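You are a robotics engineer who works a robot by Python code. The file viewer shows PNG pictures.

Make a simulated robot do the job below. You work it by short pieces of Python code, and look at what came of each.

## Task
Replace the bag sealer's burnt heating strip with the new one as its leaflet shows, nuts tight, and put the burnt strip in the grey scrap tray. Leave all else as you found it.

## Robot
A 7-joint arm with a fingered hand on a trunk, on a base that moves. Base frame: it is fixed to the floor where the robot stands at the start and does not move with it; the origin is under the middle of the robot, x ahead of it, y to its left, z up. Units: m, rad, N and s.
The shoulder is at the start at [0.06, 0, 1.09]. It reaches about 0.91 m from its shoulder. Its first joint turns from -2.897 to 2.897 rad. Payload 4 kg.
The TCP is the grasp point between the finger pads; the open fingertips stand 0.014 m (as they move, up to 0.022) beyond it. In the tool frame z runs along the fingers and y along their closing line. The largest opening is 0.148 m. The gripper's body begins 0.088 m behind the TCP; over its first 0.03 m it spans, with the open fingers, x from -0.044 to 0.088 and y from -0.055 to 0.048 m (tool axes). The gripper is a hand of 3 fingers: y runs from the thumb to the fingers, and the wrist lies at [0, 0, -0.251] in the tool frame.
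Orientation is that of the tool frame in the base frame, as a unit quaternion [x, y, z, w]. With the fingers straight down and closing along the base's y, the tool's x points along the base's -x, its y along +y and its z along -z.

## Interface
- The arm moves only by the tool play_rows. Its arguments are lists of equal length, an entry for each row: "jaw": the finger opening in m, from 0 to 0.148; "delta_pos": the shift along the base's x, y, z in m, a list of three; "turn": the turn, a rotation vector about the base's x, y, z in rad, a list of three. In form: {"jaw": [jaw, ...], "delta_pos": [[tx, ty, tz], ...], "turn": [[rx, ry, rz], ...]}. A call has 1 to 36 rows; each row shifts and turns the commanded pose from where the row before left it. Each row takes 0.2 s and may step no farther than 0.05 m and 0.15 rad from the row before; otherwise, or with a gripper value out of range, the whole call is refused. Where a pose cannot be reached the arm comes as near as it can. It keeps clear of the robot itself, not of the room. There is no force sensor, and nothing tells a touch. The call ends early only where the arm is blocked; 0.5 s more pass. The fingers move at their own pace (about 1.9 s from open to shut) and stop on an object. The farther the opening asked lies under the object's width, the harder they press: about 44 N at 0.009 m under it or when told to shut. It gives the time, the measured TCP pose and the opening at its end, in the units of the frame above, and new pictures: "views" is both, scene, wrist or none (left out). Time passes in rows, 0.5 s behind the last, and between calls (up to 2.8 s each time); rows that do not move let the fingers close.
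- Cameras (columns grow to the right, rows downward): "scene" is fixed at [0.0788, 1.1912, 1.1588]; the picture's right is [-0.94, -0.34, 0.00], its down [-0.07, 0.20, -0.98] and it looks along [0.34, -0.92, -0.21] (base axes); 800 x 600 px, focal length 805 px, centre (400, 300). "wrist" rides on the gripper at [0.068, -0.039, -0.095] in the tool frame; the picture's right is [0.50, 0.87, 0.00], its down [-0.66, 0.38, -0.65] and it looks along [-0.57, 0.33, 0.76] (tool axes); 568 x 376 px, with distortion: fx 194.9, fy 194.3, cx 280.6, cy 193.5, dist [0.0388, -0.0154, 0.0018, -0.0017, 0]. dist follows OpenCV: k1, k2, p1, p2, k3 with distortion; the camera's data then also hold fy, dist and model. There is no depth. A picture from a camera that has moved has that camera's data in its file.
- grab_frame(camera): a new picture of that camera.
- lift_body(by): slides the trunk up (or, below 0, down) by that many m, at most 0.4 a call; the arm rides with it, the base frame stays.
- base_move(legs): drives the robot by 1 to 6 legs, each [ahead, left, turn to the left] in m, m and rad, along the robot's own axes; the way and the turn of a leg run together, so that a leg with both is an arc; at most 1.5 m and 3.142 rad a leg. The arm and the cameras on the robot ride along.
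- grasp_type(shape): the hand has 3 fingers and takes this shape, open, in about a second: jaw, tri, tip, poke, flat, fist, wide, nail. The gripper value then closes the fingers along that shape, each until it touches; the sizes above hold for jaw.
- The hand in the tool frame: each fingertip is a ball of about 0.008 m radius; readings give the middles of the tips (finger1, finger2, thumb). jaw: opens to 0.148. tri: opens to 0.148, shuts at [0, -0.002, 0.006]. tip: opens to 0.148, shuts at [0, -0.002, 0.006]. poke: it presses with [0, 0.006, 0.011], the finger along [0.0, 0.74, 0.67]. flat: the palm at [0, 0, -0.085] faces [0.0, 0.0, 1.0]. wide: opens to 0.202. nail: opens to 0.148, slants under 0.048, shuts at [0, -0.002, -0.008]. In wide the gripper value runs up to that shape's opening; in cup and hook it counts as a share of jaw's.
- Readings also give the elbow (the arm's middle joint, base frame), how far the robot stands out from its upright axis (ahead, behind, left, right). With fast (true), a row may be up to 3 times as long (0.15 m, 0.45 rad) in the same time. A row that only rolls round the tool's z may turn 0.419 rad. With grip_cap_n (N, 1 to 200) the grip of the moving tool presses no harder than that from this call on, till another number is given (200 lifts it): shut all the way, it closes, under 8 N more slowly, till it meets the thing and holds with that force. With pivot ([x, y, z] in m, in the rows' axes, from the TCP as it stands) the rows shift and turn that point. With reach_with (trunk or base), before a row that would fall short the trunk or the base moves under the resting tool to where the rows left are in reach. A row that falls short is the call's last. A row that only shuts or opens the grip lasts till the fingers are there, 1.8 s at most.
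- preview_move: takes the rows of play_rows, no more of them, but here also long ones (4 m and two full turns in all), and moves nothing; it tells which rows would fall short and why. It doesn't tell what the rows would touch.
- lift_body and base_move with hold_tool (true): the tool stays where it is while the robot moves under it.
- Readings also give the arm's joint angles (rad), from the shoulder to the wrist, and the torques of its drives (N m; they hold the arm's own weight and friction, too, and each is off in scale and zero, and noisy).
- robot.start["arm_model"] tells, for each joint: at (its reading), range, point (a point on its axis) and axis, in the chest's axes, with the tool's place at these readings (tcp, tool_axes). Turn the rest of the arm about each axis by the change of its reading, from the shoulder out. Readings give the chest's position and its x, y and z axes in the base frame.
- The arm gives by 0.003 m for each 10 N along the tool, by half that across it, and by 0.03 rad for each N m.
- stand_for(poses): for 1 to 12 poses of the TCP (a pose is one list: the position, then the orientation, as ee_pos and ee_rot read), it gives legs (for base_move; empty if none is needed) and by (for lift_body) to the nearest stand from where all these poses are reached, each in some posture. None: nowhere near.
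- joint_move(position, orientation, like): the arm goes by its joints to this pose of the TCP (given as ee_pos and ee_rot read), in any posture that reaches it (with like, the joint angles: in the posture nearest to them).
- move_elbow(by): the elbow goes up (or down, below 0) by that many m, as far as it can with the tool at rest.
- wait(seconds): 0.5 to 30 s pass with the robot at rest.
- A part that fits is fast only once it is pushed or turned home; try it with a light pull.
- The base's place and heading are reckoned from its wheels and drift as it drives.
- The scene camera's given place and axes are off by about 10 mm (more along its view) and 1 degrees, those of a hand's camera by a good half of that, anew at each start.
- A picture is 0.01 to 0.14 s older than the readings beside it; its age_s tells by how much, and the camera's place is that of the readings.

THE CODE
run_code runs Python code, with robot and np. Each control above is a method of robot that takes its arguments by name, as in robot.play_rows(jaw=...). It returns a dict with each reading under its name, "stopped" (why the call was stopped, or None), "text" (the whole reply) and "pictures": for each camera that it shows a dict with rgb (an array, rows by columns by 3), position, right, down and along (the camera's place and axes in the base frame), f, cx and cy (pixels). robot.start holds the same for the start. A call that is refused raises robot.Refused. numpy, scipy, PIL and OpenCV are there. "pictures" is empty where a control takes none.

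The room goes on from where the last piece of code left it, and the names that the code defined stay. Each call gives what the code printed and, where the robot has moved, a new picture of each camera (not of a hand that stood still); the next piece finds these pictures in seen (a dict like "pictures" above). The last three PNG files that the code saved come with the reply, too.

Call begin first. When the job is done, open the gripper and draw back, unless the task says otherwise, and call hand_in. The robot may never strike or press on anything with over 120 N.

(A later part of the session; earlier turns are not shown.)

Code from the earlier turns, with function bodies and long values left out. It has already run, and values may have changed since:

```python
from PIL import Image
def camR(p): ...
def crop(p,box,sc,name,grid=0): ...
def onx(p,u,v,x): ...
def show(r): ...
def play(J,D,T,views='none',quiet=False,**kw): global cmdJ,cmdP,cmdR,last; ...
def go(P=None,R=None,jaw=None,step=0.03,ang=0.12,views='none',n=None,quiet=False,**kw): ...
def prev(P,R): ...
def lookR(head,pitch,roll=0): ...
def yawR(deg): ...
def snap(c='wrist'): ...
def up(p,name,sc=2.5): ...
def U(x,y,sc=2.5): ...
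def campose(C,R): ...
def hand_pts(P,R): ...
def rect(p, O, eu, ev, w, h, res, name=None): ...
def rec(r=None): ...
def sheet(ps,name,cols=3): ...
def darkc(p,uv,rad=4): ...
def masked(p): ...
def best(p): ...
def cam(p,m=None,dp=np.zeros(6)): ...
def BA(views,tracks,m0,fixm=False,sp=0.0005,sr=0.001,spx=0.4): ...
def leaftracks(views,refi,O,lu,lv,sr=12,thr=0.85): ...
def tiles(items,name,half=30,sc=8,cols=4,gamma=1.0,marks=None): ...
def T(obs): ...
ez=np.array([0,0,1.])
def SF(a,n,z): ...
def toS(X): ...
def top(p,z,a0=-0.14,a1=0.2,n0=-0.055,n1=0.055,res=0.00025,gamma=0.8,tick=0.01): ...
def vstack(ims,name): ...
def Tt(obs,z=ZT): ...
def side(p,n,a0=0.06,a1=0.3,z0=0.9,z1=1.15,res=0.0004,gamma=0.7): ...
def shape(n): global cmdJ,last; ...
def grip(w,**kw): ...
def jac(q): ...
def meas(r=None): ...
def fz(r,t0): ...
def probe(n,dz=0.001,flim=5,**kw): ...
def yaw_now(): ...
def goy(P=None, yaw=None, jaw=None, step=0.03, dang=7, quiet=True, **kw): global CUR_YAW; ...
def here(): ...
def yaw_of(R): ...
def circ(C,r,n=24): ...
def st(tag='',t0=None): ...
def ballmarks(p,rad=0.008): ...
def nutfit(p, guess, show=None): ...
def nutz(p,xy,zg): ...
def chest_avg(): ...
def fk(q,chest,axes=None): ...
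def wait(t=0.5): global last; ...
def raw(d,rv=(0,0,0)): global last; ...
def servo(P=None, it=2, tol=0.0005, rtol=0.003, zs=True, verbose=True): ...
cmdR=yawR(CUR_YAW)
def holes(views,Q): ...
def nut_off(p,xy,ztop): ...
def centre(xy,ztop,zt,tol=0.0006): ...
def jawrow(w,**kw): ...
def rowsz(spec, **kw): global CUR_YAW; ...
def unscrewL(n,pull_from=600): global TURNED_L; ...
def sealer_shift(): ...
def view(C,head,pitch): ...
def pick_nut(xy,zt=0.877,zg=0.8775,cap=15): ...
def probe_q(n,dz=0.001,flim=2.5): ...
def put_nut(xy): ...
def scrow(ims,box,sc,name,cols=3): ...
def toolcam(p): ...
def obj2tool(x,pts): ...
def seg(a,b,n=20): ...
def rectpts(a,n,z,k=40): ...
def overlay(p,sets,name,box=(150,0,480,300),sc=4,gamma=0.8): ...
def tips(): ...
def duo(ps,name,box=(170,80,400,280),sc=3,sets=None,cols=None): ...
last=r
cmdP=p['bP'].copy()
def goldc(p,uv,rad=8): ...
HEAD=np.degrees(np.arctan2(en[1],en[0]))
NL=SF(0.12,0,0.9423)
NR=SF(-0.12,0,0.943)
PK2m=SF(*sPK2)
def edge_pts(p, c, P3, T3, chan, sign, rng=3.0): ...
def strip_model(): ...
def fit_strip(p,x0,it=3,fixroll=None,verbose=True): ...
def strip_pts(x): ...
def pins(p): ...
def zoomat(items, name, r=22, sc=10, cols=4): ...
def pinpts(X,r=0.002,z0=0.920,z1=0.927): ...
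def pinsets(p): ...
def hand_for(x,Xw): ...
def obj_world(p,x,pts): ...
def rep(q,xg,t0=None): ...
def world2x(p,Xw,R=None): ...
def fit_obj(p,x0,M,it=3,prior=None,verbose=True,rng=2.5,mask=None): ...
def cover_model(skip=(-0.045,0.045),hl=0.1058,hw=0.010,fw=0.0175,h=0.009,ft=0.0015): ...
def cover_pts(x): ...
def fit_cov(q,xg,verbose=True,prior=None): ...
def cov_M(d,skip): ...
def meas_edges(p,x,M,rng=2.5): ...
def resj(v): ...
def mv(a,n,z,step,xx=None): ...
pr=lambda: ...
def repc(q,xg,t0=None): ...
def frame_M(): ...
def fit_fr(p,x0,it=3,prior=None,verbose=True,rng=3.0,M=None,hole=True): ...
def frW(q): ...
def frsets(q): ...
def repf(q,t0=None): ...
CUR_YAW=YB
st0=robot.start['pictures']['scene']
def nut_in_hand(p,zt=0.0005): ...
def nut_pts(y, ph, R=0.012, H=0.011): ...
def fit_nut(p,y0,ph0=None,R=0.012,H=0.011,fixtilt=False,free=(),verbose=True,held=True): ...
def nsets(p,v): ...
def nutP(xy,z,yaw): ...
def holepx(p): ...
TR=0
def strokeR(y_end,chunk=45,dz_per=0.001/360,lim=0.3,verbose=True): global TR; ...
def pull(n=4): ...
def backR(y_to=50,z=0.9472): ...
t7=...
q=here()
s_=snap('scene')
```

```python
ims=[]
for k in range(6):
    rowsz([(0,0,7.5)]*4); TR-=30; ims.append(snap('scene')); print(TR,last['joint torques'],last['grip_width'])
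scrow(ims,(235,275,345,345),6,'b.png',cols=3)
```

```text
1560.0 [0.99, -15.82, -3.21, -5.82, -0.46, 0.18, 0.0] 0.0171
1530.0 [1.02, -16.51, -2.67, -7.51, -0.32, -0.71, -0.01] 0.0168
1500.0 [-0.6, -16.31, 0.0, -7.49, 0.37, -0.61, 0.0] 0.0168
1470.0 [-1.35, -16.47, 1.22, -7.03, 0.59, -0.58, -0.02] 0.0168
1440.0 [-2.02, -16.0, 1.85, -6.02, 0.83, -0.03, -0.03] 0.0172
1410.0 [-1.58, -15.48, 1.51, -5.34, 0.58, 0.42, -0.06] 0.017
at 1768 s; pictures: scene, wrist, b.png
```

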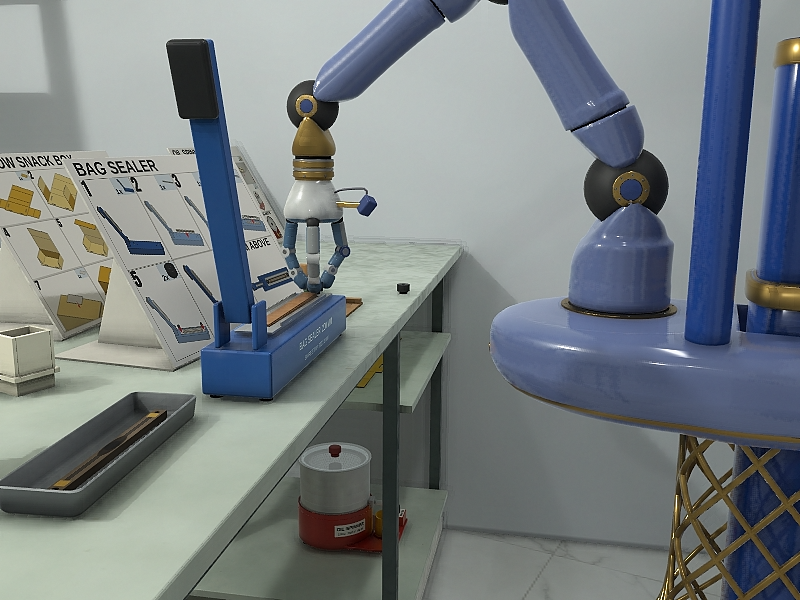

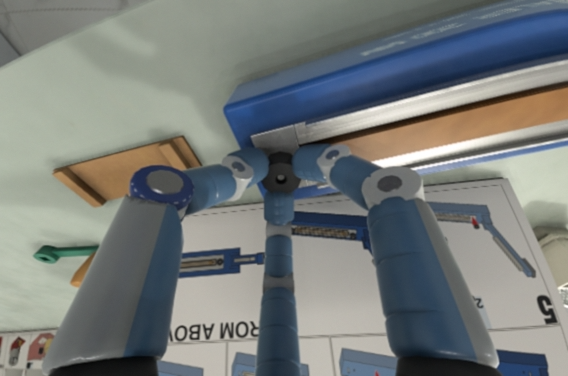

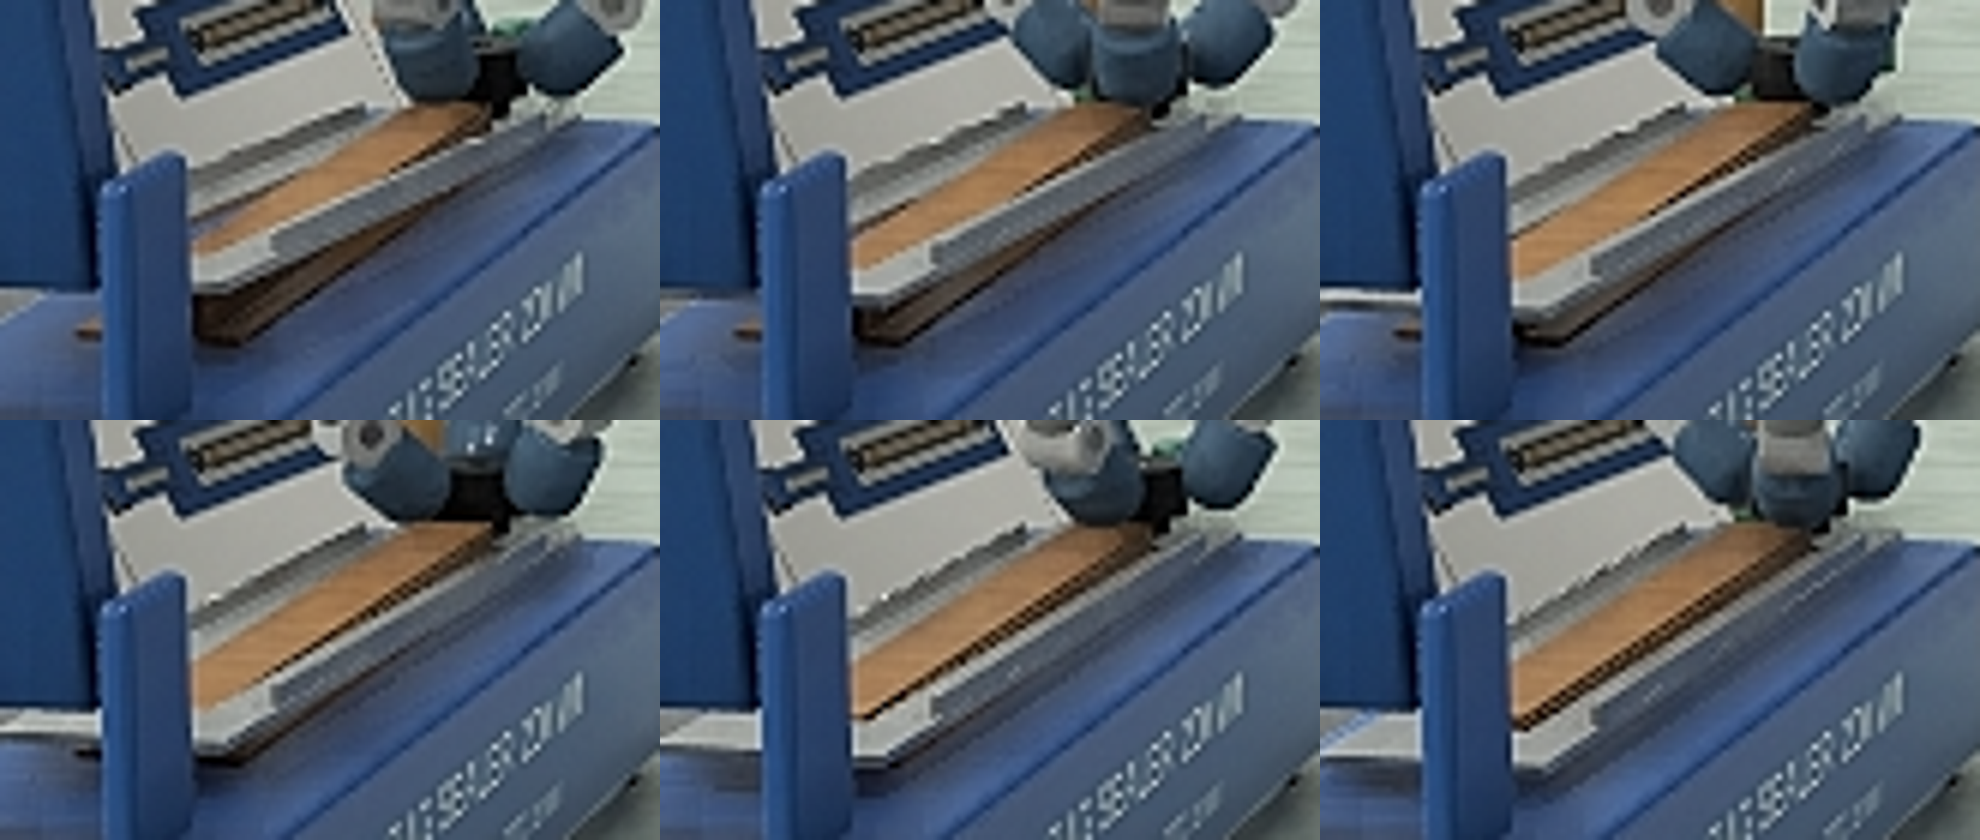

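```python
ims=[]
for k in range(4):
    rowsz([(0,0,20/3)]*3); TR-=20; ims.append(snap('scene')); print(TR,last['joint torques'],last['grip_width'])
jawrow(0.036); goy(cmdP+ez*0.03,step=0.008); ims.append(snap('scene')); ims.append(st0)
scrow(ims,(235,305,295,345),11,'b.png',cols=3); print(CUR_YAW,sealer_shift())
```

```text
1390.0 [-1.32, -15.45, 1.43, -5.37, 0.45, 0.39, -0.02] 0.017
1370.0 [-1.02, -15.66, 1.73, -5.06, 0.4, 0.47, -0.03] 0.0166
1350.0 [-1.09, -16.08, 1.75, -5.03, 0.41, 0.54, -0.01] 0.0162
1330.0 [-0.35, -15.77, 1.36, -4.43, 0.21, 0.61, 0.04] 0.0167
45.0 [(0.03, -0.0, 0.99), (0.34, -0.15, 0.99), (-0.28, -0.18, 0.86)]
at 1774 s; pictures: scene, wrist, b.png
```

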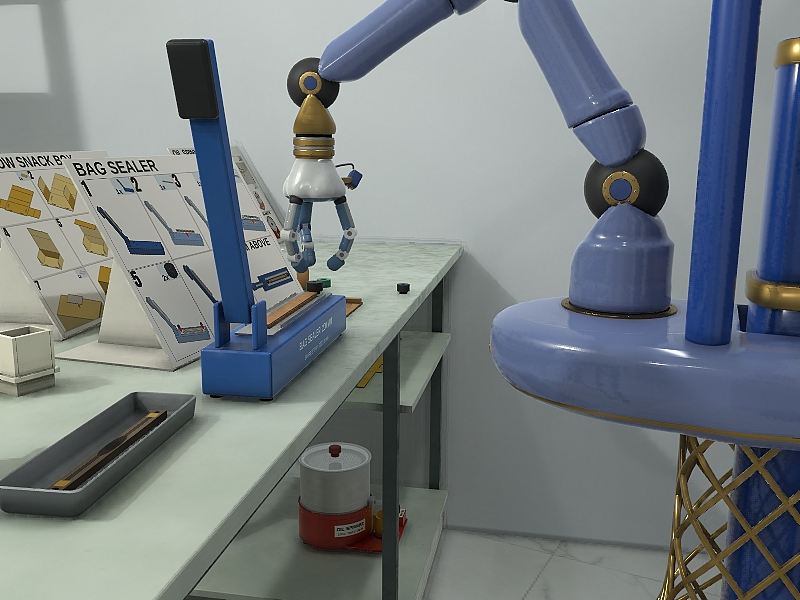

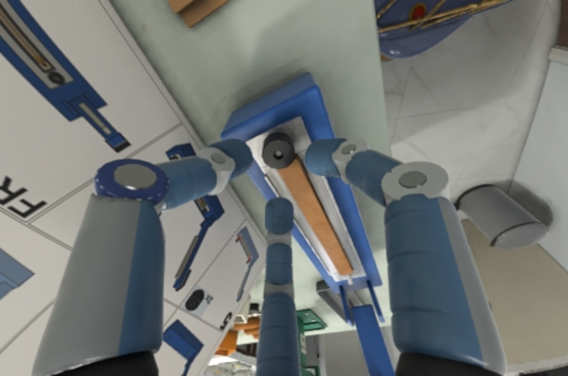

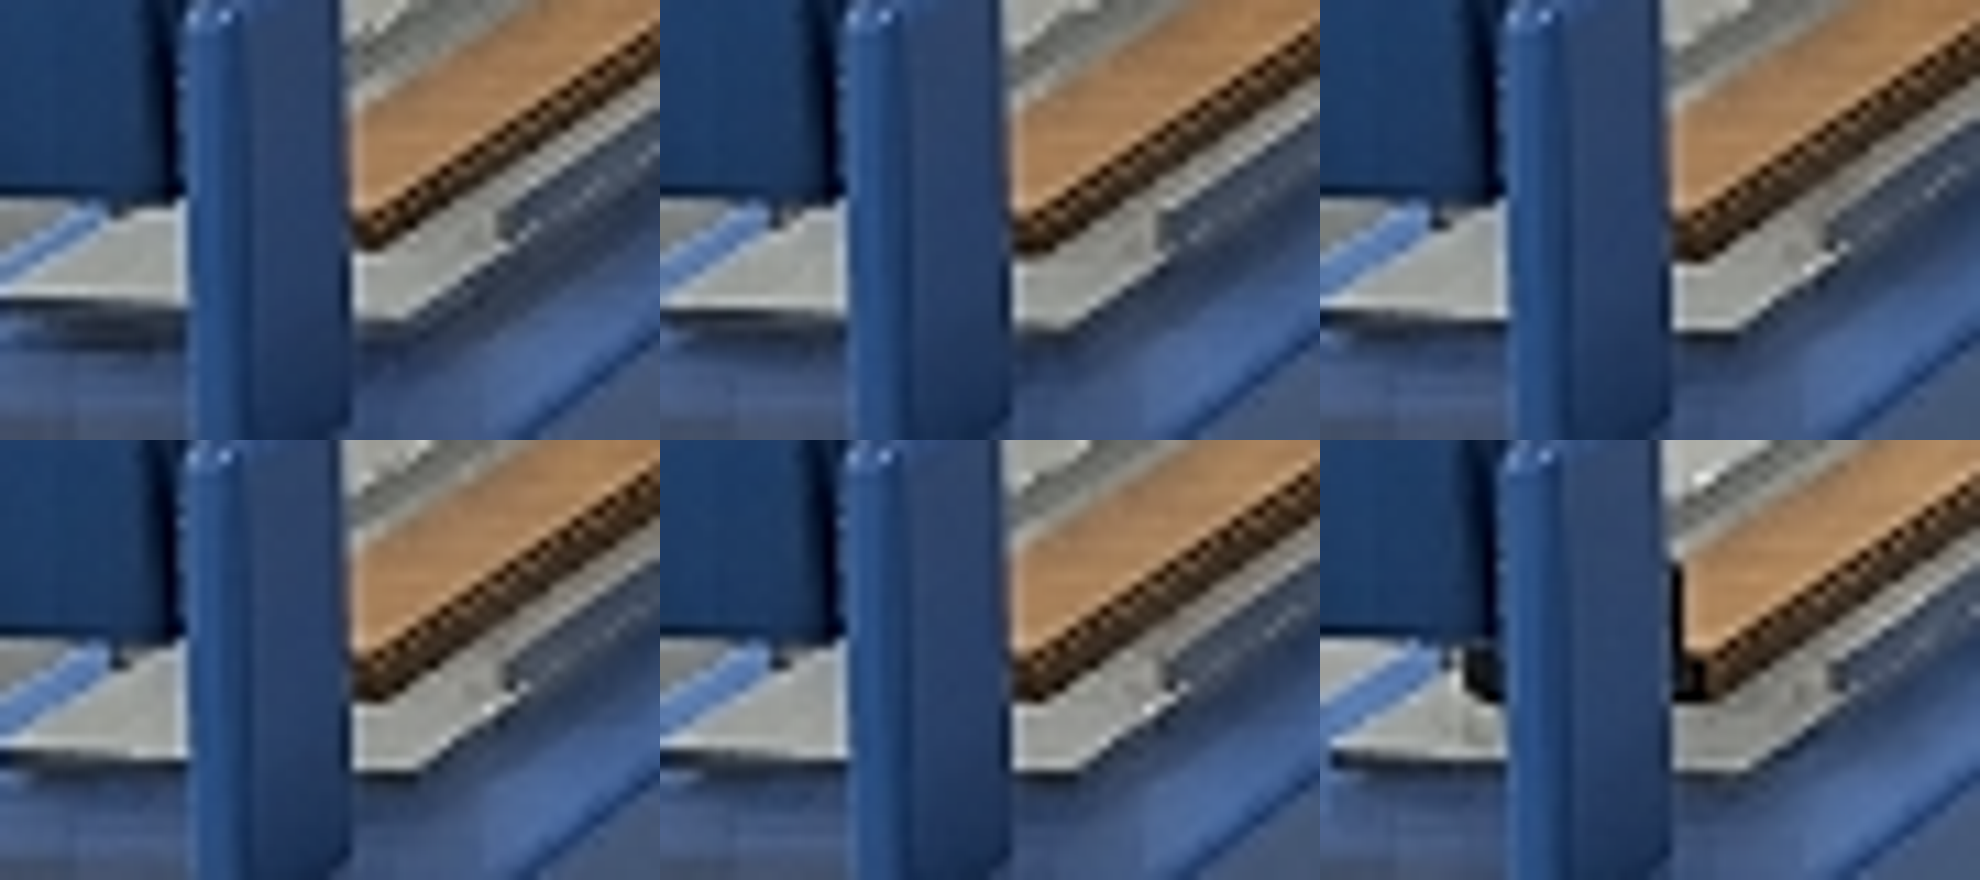

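```python
goy([cmdP[0],cmdP[1],0.99]); goy(SF(-0.25,-0.05,0.99),yaw=HEAD,step=0.03); goy(np.r_[PK2m[:2],0.96],step=0.03)
pn=pick_nut(PK2m,zg=0.8785,cap=20); st(); print(holepx(pn))
zoomat([(pn,(279,180),[(toolcam(pn),np.vstack([circ([0,0,-0.002],0.012),[[0,0,-0.002]]]),'red')])],'a.png',r=35,sc=12)
```

```text
nut at [ 0.6139 -0.2305  0.877 ] off [-1.1 -2.4]
off [-0.5 -0.5]
grip 0.0 -> 0.02 [[0.0169, 0.0102, 0.0046], [-0.0131, 0.0065, 0.0046], [-0.0004, -0.0147, 0.0046]]
 yaw 10.6/10.8 S [-480.2  -66.2  897.3] d [-0.5 -0.6 -1.2] w 0.02 tau [-0.24, -17.67, 0.22, -5.12, 0.0, 0.05, 0.01]  tr [19.7, 14.6, 14.7] tz [4.6, 4.6, 4.6]
[283.3 182.3]
at 1789 s; pictures: scene, wrist, a.png
```

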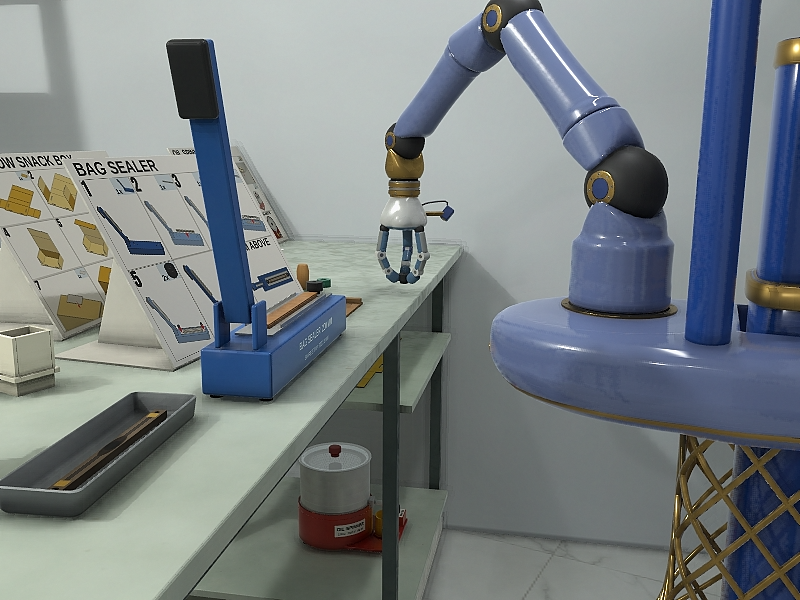

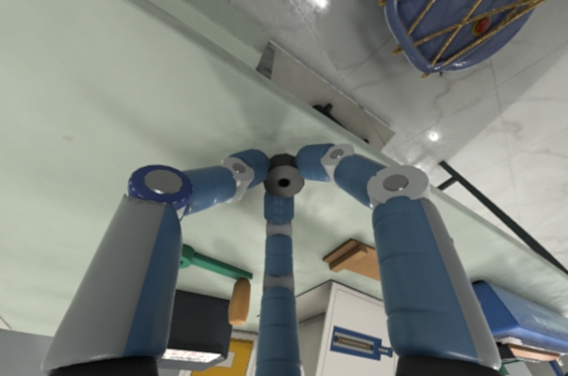

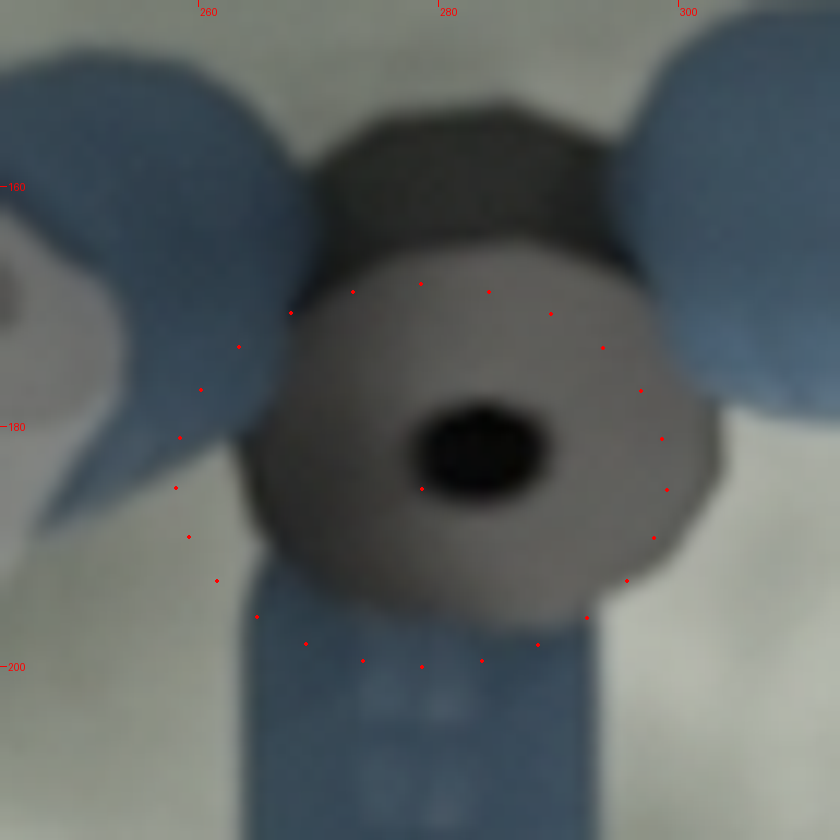

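```python
goy([cmdP[0],cmdP[1],0.882],step=0.006); probe_q(8); goy(cmdP+ez*0.0007); grip(0.036); goy([cmdP[0],cmdP[1],0.882],step=0.004)
q=here(); Xg=q['bP']+q['bR'].apply([0.002,0.002,0]); o,X=nut_off(q,Xg,0.8775); print(np.round(o*1e3,1))
goy([X[0],X[1],0.8785],step=0.004); q=servo(it=2); o,X=nut_off(q,X,0.8775); print(np.round(o*1e3,1))
if np.linalg.norm(o)>0.0006: raw([o[0],o[1],0]); q=here(); o,X=nut_off(q,X,0.8775); print(np.round(o*1e3,1))
grip(0.028,grip_cap_n=20); grip(0.0,grip_cap_n=20); goy(cmdP+ez*0.02,step=0.005); pn=here(); st(); print(holepx(pn),tips())
zoomat([(pn,(279,180),[(toolcam(pn),np.vstack([circ([0,0,-0.002],0.012),[[0,0,-0.002]]]),'red')])],'a.png',r=35,sc=12)
```

```text
probe: cmdz 875.0 z 877.0 F 3.4 steps 7
grip 0.036 -> 0.0352 [[0.0226, 0.0131, 0.0061], [-0.0229, 0.0128, 0.0061], [0.0007, -0.0259, 0.0063]]
[-3.1  0.4]
servo res mm [ 0.1  0.6 -0.2] rot [-0.0017  0.0003 -0.0027]
[ 2.1 -1.6]
[-0.3 -0.7]
grip 0.028 -> 0.0273 [[0.0185, 0.0108, 0.0064], [-0.0193, 0.0105, 0.0062], [0.0001, -0.0215, 0.0063]]
grip 0.0 -> 0.0195 [[0.0158, 0.0095, 0.0046], [-0.0141, 0.0077, 0.005], [0.0009, -0.0158, 0.0051]]
 yaw 10.6/10.5 S [-480.2  -66.5  899.2] d [ 2.7 -1.4  0.7] w 0.0197 tau [-0.33, -17.67, 0.38, -5.07, -0.01, 0.07, 0.05]  tr [19.0, 16.2, 15.8] tz [5.2, 4.1, 5.1]
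[282.2 184.2] [[16.7, 9.0, 5.2], [-13.0, 9.7, 4.1], [0.9, -15.8, 5.1]]
at 1808 s; pictures: scene, wrist, a.png
```

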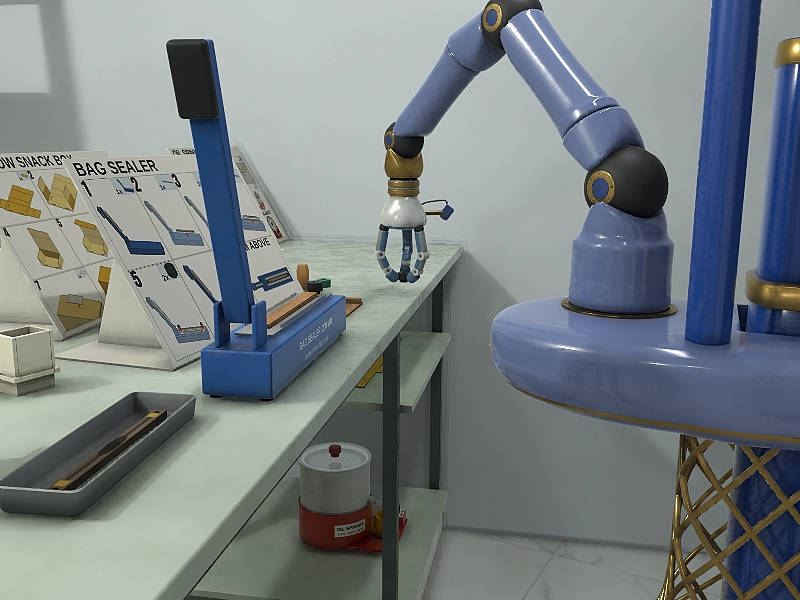

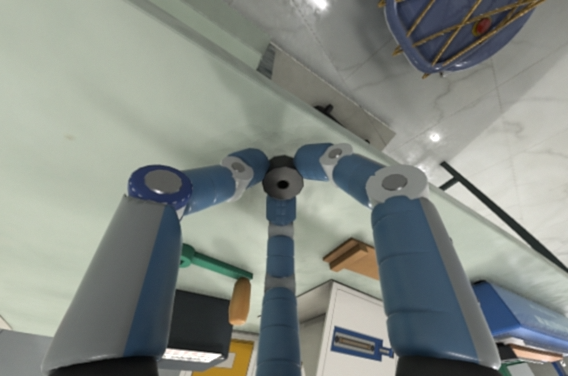

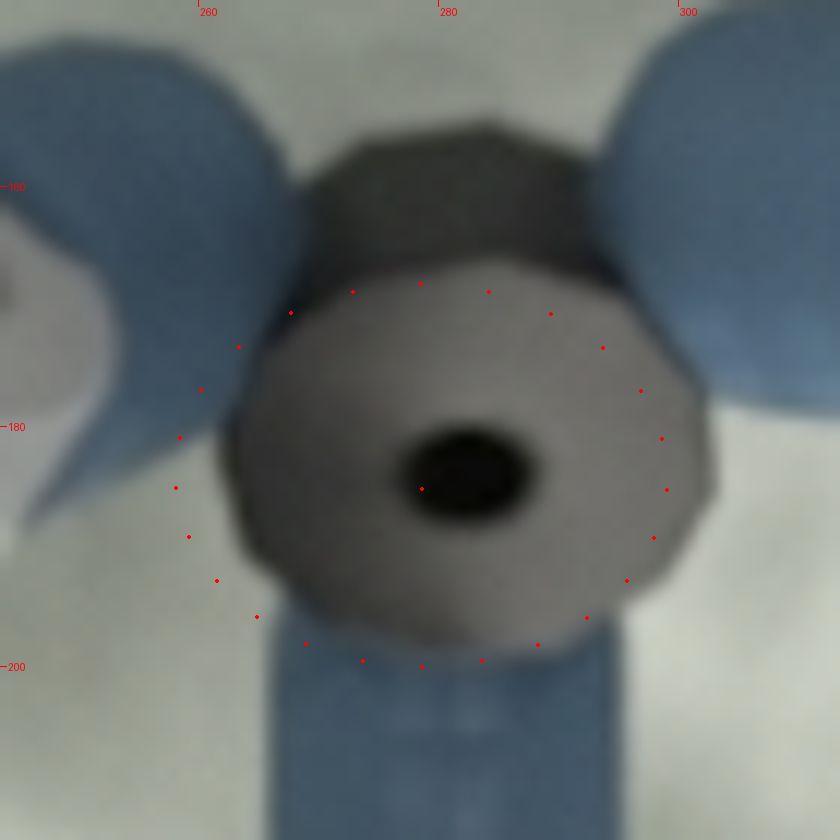

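```python
noff=np.array([0.00195,0.0012,0])
goy([cmdP[0],cmdP[1],0.985],step=0.02); goy(SF(-0.12,-0.03,0.985),step=0.03); goy(SF(0.07,0,0.98),step=0.025); servo(it=1,verbose=False)
goy(nutP(NL,0.975,HEAD),step=0.01); q1=servo(it=2); print(holepx(q1),tips())
goy(nutP(NL,0.962,HEAD),step=0.005); q=servo(it=3); print(holepx(q),tips())
def stsets(q): return [(cam(q),np.vstack([circ([*NL[:2],0.924],0.0039,12),circ([*NL[:2],0.94],0.003,12)]),'lime')]
zoomat([(q1,(279,165),stsets(q1)),(q,(279,165),stsets(q))],'a.png',r=38,sc=12)
s_=snap('scene'); crop(s_,(215,230,315,330),9,'b.png')
```

```text
servo res mm [1.2 0.2 0.2] rot [-0.0021  0.0003 -0.0017]
[281.5 185.4] [[15.8, 9.5, 5.1], [-13.5, 8.6, 5.7], [-0.4, -15.5, 6.1]]
servo res mm [-0.3  1.4  0.8] rot [-0.002   0.0007 -0.0012]
[281.5 185.2] [[15.9, 8.9, 4.9], [-13.5, 8.6, 5.7], [0.0, -16.3, 5.5]]
at 1825 s; pictures: scene, wrist, a.png, b.png
```

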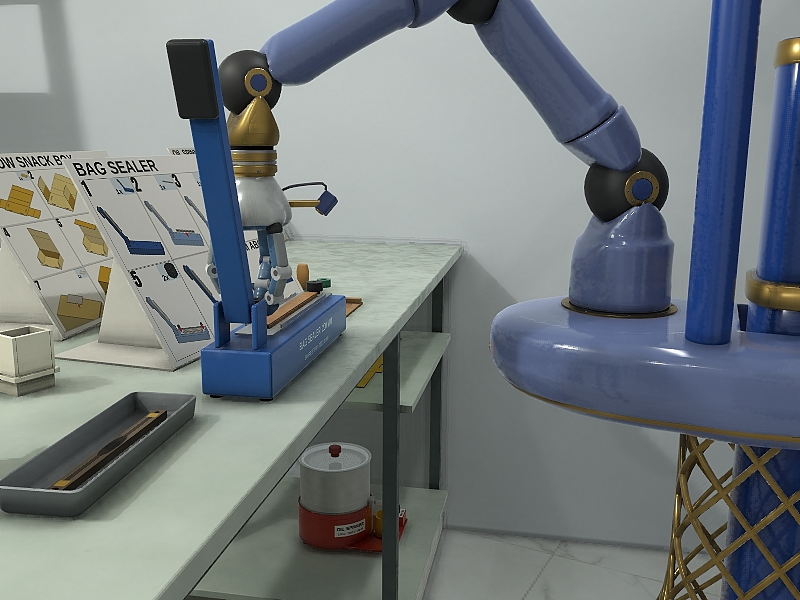

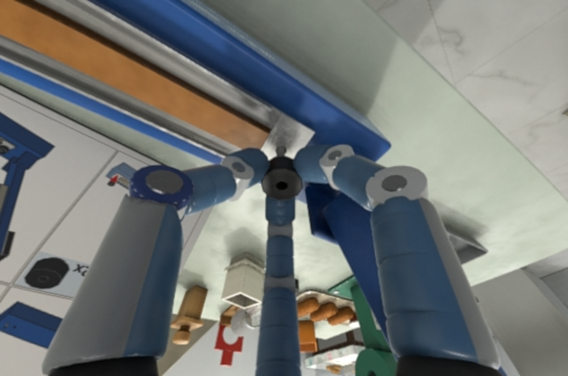

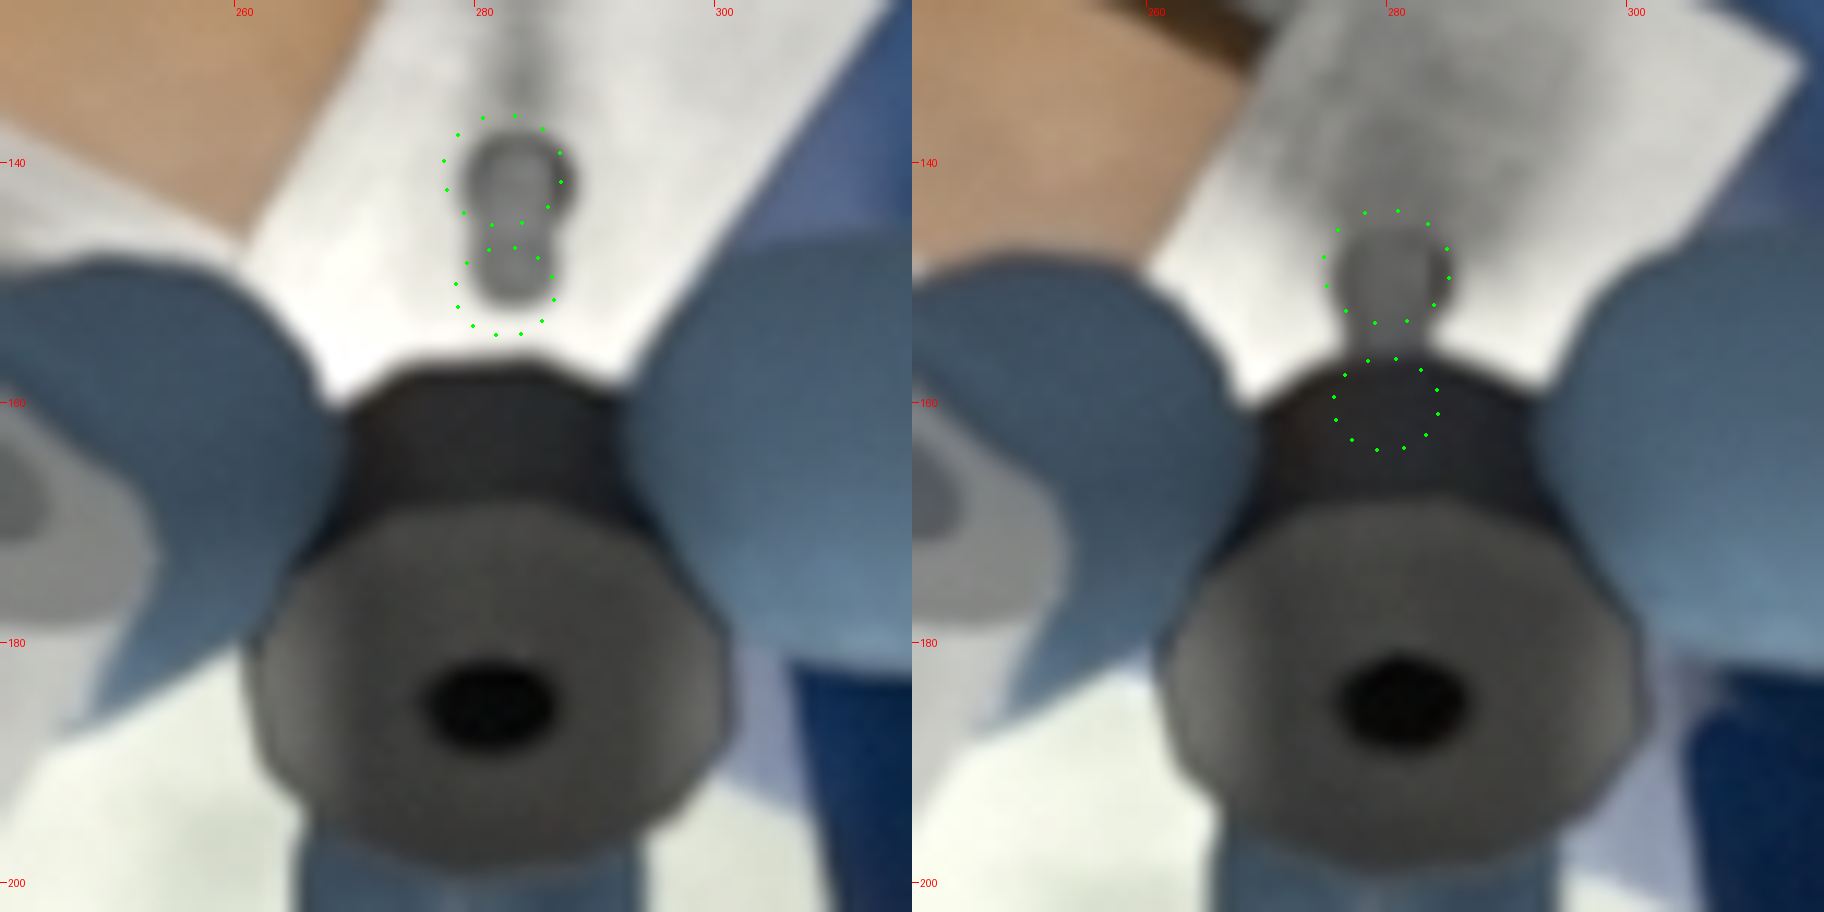

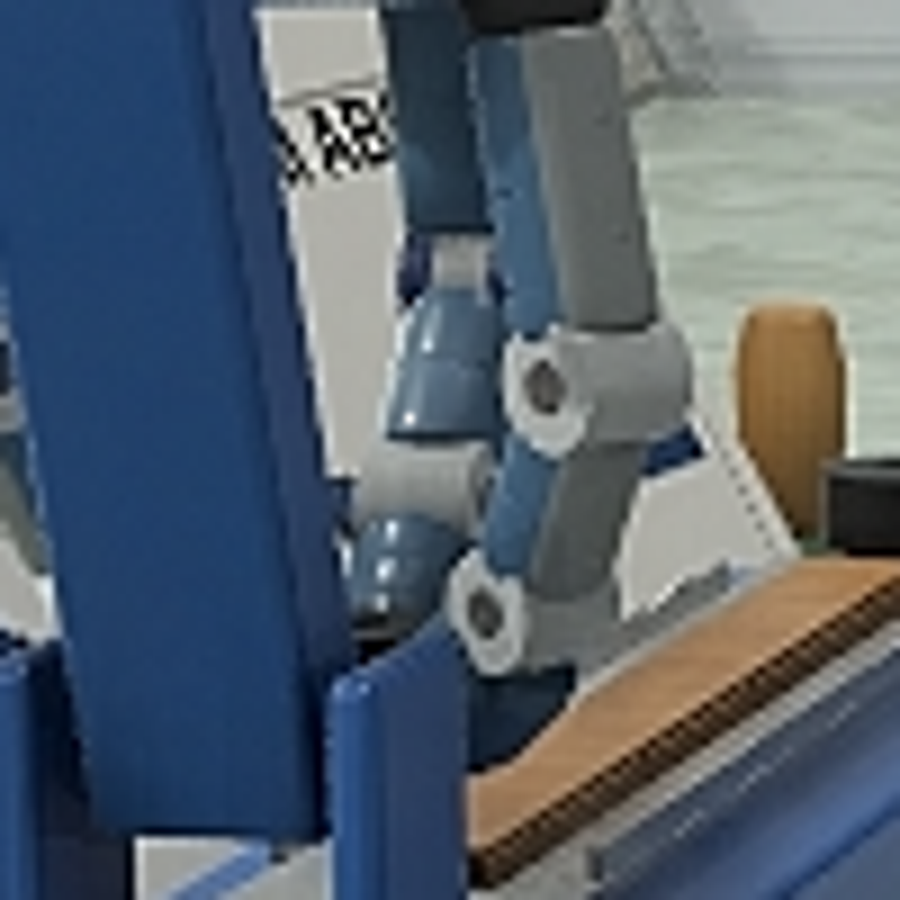

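```python
noff=np.array([0.00135,0.0009,0])
goy(nutP(NL,0.958,HEAD),step=0.004); q=servo(it=3); t0=np.array(last['joint torques'])
for i in range(12):
    e=(NL-(q['bP']+q['bR'].apply(noff+[0,0,0.015])))*[1,1,0]
    goy(cmdP-ez*0.001)
    if q['bP'][2]>0.952 and np.linalg.norm(e)>0.0005: raw(0.6*e)
    q=here(); F=fz(last,t0)
    print('z %.1f dxy %s F %.1f hole %s'%(q['bP'][2]*1e3,np.round((q['bP']+q['bR'].apply(noff+[0,0,0.015])-NL)[:2]*1e3,1),F,holepx(q)),tips())
    if F>2.5 or q['bP'][2]<0.9472: break
zoomat([(q,(279,165),stsets(q))],'a.png',r=38,sc=12)
```

```text
servo res mm [ 0.5 -1.3 -0.9] rot [-0.0016 -0.0003 -0.0022]
z 955.5 dxy [-1.6  0.1] F -0.6 hole [281.9 185.6] [[15.9, 8.9, 4.9], [-13.5, 8.6, 5.7], [-0.3, -15.2, 4.1]]
z 954.8 dxy [0.1 0.1] F -0.3 hole [281.9 185.6] [[15.9, 8.9, 4.9], [-13.5, 8.6, 5.7], [-0.3, -15.2, 4.1]]
z 954.6 dxy [ 0.6 -1. ] F 0.3 hole [281.9 185.6] [[15.9, 8.9, 4.9], [-13.5, 8.6, 5.7], [-0.3, -15.2, 4.1]]
z 953.4 dxy [ 1.  -0.1] F -1.3 hole [281.3 184.8] [[15.9, 8.9, 4.9], [-13.5, 8.9, 6.6], [-0.1, -15.4, 5.8]]
z 952.9 dxy [-0.4 -0.3] F -0.3 hole [281.5 185. ] [[15.9, 8.9, 4.9], [-13.5, 8.9, 6.6], [-0.1, -15.9, 5.8]]
z 951.9 dxy [ 0.5 -0. ] F -1.1 hole [281.4 184.9] [[15.9, 8.9, 4.9], [-13.5, 8.9, 6.6], [0.0, -15.4, 6.4]]
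z 950.1 dxy [0.6 0. ] F -0.8 hole [281.2 184.9] [[15.9, 8.9, 4.9], [-13.5, 8.9, 6.6], [0.0, -15.8, 5.9]]
z 949.1 dxy [-0.   0.3] F -1.0 hole [281.2 185. ] [[15.9, 8.9, 4.9], [-13.5, 8.9, 6.6], [-0.3, -16.2, 4.2]]
z 948.9 dxy [0.1 0.3] F -0.5 hole [281.2 185. ] [[15.9, 8.9, 4.9], [-13.5, 8.9, 6.6], [0.3, -15.3, 4.8]]
z 948.4 dxy [0.1 0.6] F -0.6 hole [281.1 184.8] [[15.9, 8.9, 4.9], [-14.7, 8.4, 4.8], [-0.1, -15.7, 6.1]]
z 946.6 dxy [-0.1  0.3] F -0.7 hole [281.2 184.6] [[15.9, 8.9, 4.9], [-12.8, 8.8, 4.7], [-0.2, -16.2, 4.8]]
at 1847 s; pictures: scene, wrist, a.png
```

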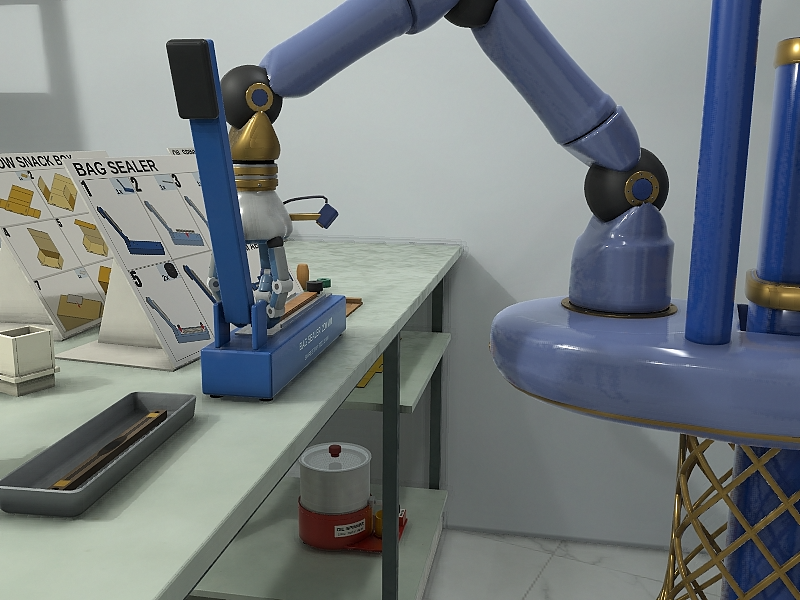

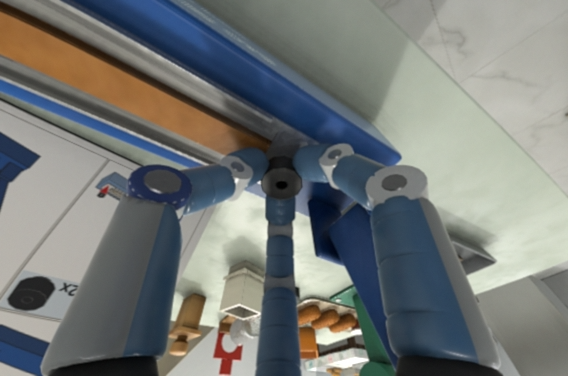

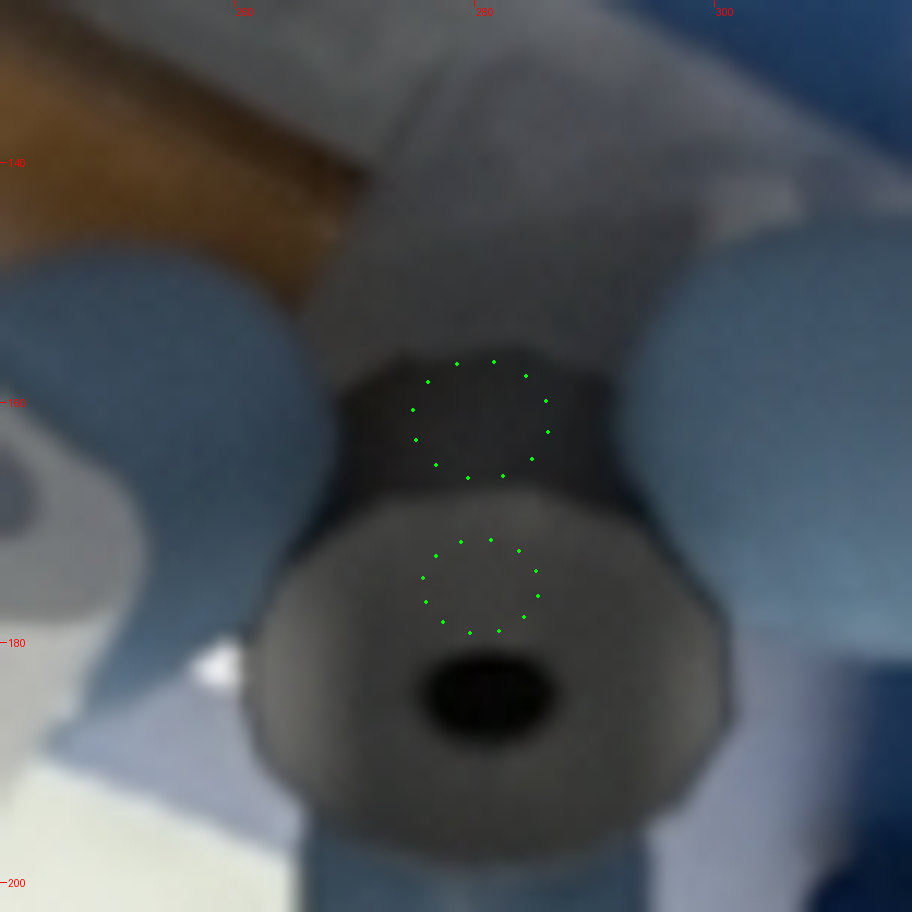

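```python
goy(cmdP+ez*0.0005); grip(0.035); goy(np.r_[NL[:2],0.9468]); q=servo(it=2); print(nutz(q,NL,0.946),nut_off(q,NL,0.946))
TL=0
rowsz([(0.035,0,6)]*2)
def screwL(n,lim=0.3,cap=20,z=0.9464,every=1):
    global TL
    assert abs(CUR_YAW-(HEAD+12))<0.1
    for k in range(n):
        zt=0.9462-min(TL/360,3.9)*0.001
        p,o,dz=centre(NL,zt,z)
        jawrow(0.0,grip_cap_n=cap); r=rowsz([(0,0,-5.75)]*4); TL+=23
        tau=last['joint torques']; P,R=meas(); lag=np.degrees((R*cmdR.inv()).as_rotvec()[2])
        if k%every==0 or abs(tau[6])>0.09: print('%d off %s dz %.1f nutz %.1f w %.1f lag %.1f t5,6,7 %s'%(TL,np.round(o*1e3,1),dz*1e3,nutz(p,NL,zt)[0]*1e3,last['grip_width']*1e3,lag,tau[4:]))
        stop=abs(tau[6])>lim or r['stopped']
        if k==n-1 and TL<300: pull()
        jawrow(0.035); rowsz([(0.035,0,23/3)]*3)
        if stop: return True
    return False
screwL(9)
```

```text
grip 0.035 -> 0.0365 [[0.022, 0.012, 0.0061], [-0.0216, 0.0134, 0.0055], [-0.0002, -0.0256, 0.0043]]
servo res mm [-0.2  1.1 -0.4] rot [0.0067 0.002  0.0064]
(np.float64(0.9459030928892187), np.float64(0.00012216346612571577)) (array([ 0.0002, -0.0013]), array([0.5682, 0.3708, 0.946 ]))
23 off [-1.8  0.6] dz -0.6 nutz 945.5 w 23.1 lag 0.1 t5,6,7 [0.24, 0.61, 0.04]
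46 off [ 1.2 -2.5] dz 0.1 nutz 946.3 w 17.2 lag 0.5 t5,6,7 [0.5, -0.29, 0.02]
69 off [-0.2  1.2] dz -2.3 nutz 946.7 w 22.4 lag 0.3 t5,6,7 [-0.03, 0.39, 0.07]
92 off [-1.2  0.3] dz 1.1 nutz 945.4 w 20.2 lag 0.3 t5,6,7 [0.22, -0.03, 0.05]
115 off [ 0.4 -0.1] dz 0.3 nutz 946.5 w 20.7 lag 0.2 t5,6,7 [0.25, 0.7, 0.05]
138 off [ 1.7 -1.5] dz 0.9 nutz 945.7 w 21.2 lag 0.1 t5,6,7 [-0.15, -0.01, 0.01]
161 off [-0.9  1.3] dz -0.3 nutz 946.7 w 19.3 lag 0.1 t5,6,7 [0.04, 0.96, 0.0]
184 off [-0.2 -0. ] dz -1.3 nutz 946.2 w 22.1 lag -0.1 t5,6,7 [0.2, -0.04, 0.0]
207 off [-0.5  0.1] dz 0.6 nutz 945.3 w 19.3 lag -0.2 t5,6,7 [0.12, 0.76, 0.03]
pull rise 1.9 F -9.9 [[14.4, 8.8, 6.3], [-13.8, 8.2, 5.9], [0.0, -17.1, 6.2]]
at 1907 s; pictures: scene, wrist
```

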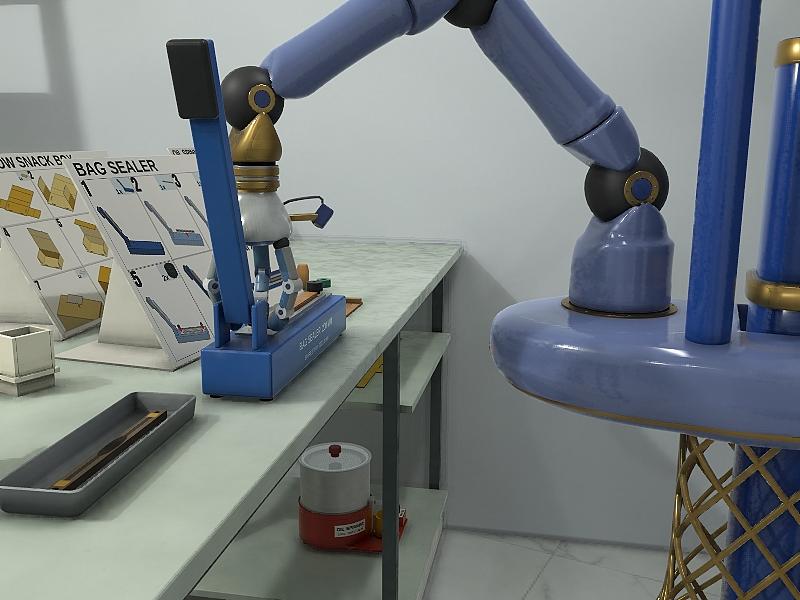

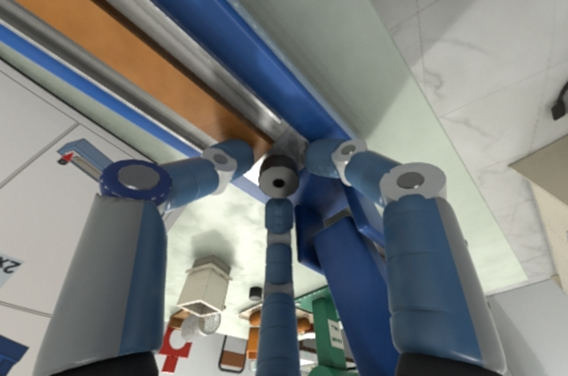

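```python
def centre(xy,ztop,zt,tol=0.0007,g=0.5):
    p=here(); o,X=nut_off(p,xy,ztop); o2=(np.array(xy[:2])-p['bP'][:2])
    o=0.7*o+0.3*o2 if np.linalg.norm(o-o2)<0.003 else o2
    dz=zt-p['bP'][2]; rv=(cmdR*p['bR'].inv()).as_rotvec()
    d=np.r_[o if np.linalg.norm(o)>tol else [0,0], dz if abs(dz)>0.0006 else 0]*g
    if np.any(d!=0) or np.linalg.norm(rv)>0.007: raw(d,rv*g if np.linalg.norm(rv)>0.007 else (0,0,0))
    return p,o,dz
import time; tt=time.time()
screwL(22,every=2,lim=0.2); print(time.time()-tt, sealer_shift())
```

```text
230 off [-0.6 -0.1] dz 0.7 nutz 947.3 w 17.9 lag 0.1 t5,6,7 [0.66, -0.28, 0.02]
276 off [-0.5  2.2] dz -0.7 nutz 946.3 w 20.8 lag 0.0 t5,6,7 [0.5, -0.62, 0.05]
322 off [-0.4  0.4] dz 0.6 nutz 945.5 w 19.8 lag 0.1 t5,6,7 [-0.09, -0.25, 0.0]
368 off [-0.2  0.7] dz -0.5 nutz 945.8 w 19.8 lag 0.0 t5,6,7 [0.47, -0.55, 0.08]
414 off [ 1.8 -0.3] dz 0.5 nutz 944.1 w 21.4 lag 0.1 t5,6,7 [0.2, -0.84, 0.04]
460 off [-0.7  1. ] dz 1.1 nutz 945.2 w 18.4 lag -0.0 t5,6,7 [0.13, -0.97, 0.0]
506 off [ 0.6 -0. ] dz -1.3 nutz 945.3 w 20.3 lag -0.0 t5,6,7 [0.11, -0.16, 0.05]
552 off [ 1.1 -0.3] dz 0.0 nutz 945.0 w 20.5 lag 0.1 t5,6,7 [-0.09, -0.08, 0.04]
598 off [-1.   0.7] dz 1.2 nutz 944.4 w 21.3 lag -0.0 t5,6,7 [0.47, -0.14, 0.04]
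644 off [ 0.1 -0. ] dz 0.4 nutz 944.7 w 21.2 lag -0.3 t5,6,7 [0.62, 0.37, 0.05]
690 off [ 0.2 -0.7] dz 0.1 nutz 943.3 w 20.1 lag 0.1 t5,6,7 [0.45, 0.51, -0.01]
139.3009638786316 [(0.04, -0.0, 0.98), (0.35, -0.16, 0.98), (-0.32, -0.19, 0.85)]
at 2036 s; pictures: scene, wrist
```

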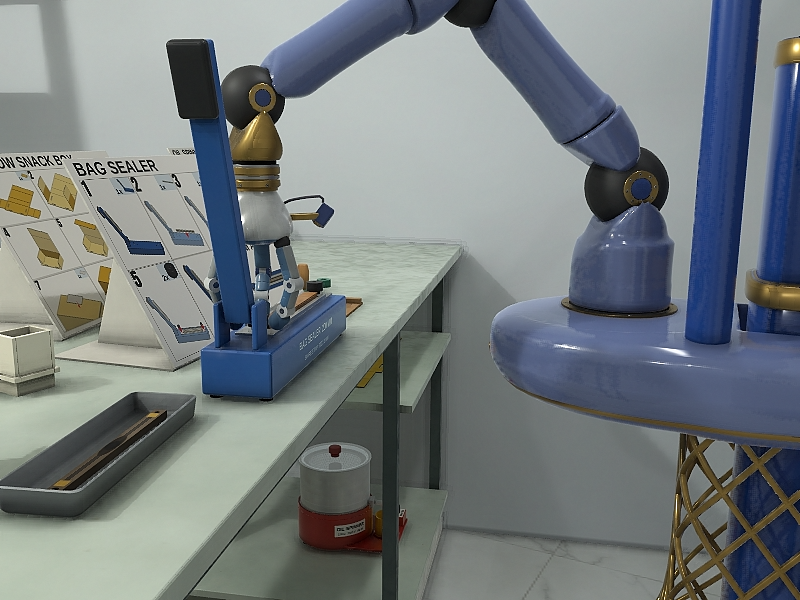

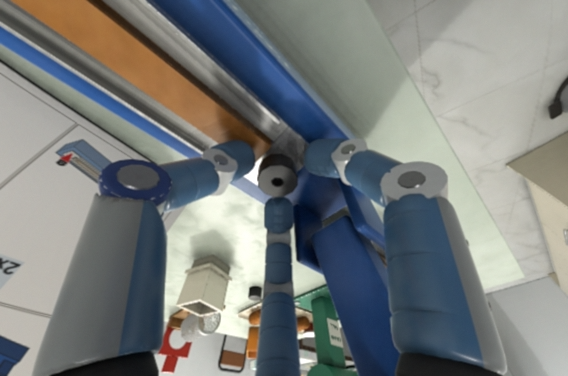

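```python
screwL(25,every=2,lim=0.2); print(sealer_shift())
s_=snap('scene'); crop(s_,(235,250,355,345),10,'b.png')
```

```text
736 off [-0.3  0.4] dz 0.0 nutz 943.9 w 21.9 lag 0.2 t5,6,7 [0.14, 0.82, 0.06]
782 off [1. 0.] dz 0.0 nutz 943.9 w 17.7 lag -0.1 t5,6,7 [0.6, 0.11, 0.05]
828 off [-0.7 -0. ] dz 1.0 nutz 943.6 w 18.5 lag -0.0 t5,6,7 [0.27, 0.4, 0.07]
874 off [-0.4  0.7] dz -0.3 nutz 943.8 w 21.0 lag 0.1 t5,6,7 [0.04, 0.64, 0.01]
920 off [-0.2  0.3] dz -0.6 nutz 945.2 w 19.6 lag 0.1 t5,6,7 [-0.15, 0.85, 0.05]
966 off [-0.4  0.5] dz 0.7 nutz 944.2 w 19.4 lag 0.1 t5,6,7 [0.62, 0.81, 0.05]
1012 off [-0.5  0.2] dz -0.1 nutz 944.3 w 20.1 lag 0.2 t5,6,7 [0.23, 0.27, 0.07]
1058 off [0.2 0. ] dz 1.1 nutz 942.9 w 20.4 lag 0.1 t5,6,7 [0.0, 0.04, 0.03]
1104 off [-0.9  0.5] dz 1.2 nutz 942.7 w 19.8 lag 0.2 t5,6,7 [0.71, 0.39, 0.01]
1150 off [0.4 0.3] dz 0.5 nutz 943.6 w 19.1 lag 0.1 t5,6,7 [0.28, -0.91, 0.07]
1196 off [-0.2 -0.8] dz 0.4 nutz 942.9 w 21.6 lag 0.3 t5,6,7 [0.03, -0.04, 0.01]
1242 off [-0.6  0.9] dz 0.5 nutz 944.2 w 20.6 lag 0.3 t5,6,7 [0.59, -0.35, 0.07]
1288 off [-1.5  1.5] dz -1.1 nutz 944.2 w 20.4 lag -0.0 t5,6,7 [0.11, -0.21, -0.02]
[(0.04, -0.0, 0.98), (0.35, -0.16, 0.98), (-0.31, -0.18, 0.85)]
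at 2186 s; pictures: scene, wrist, b.png
```

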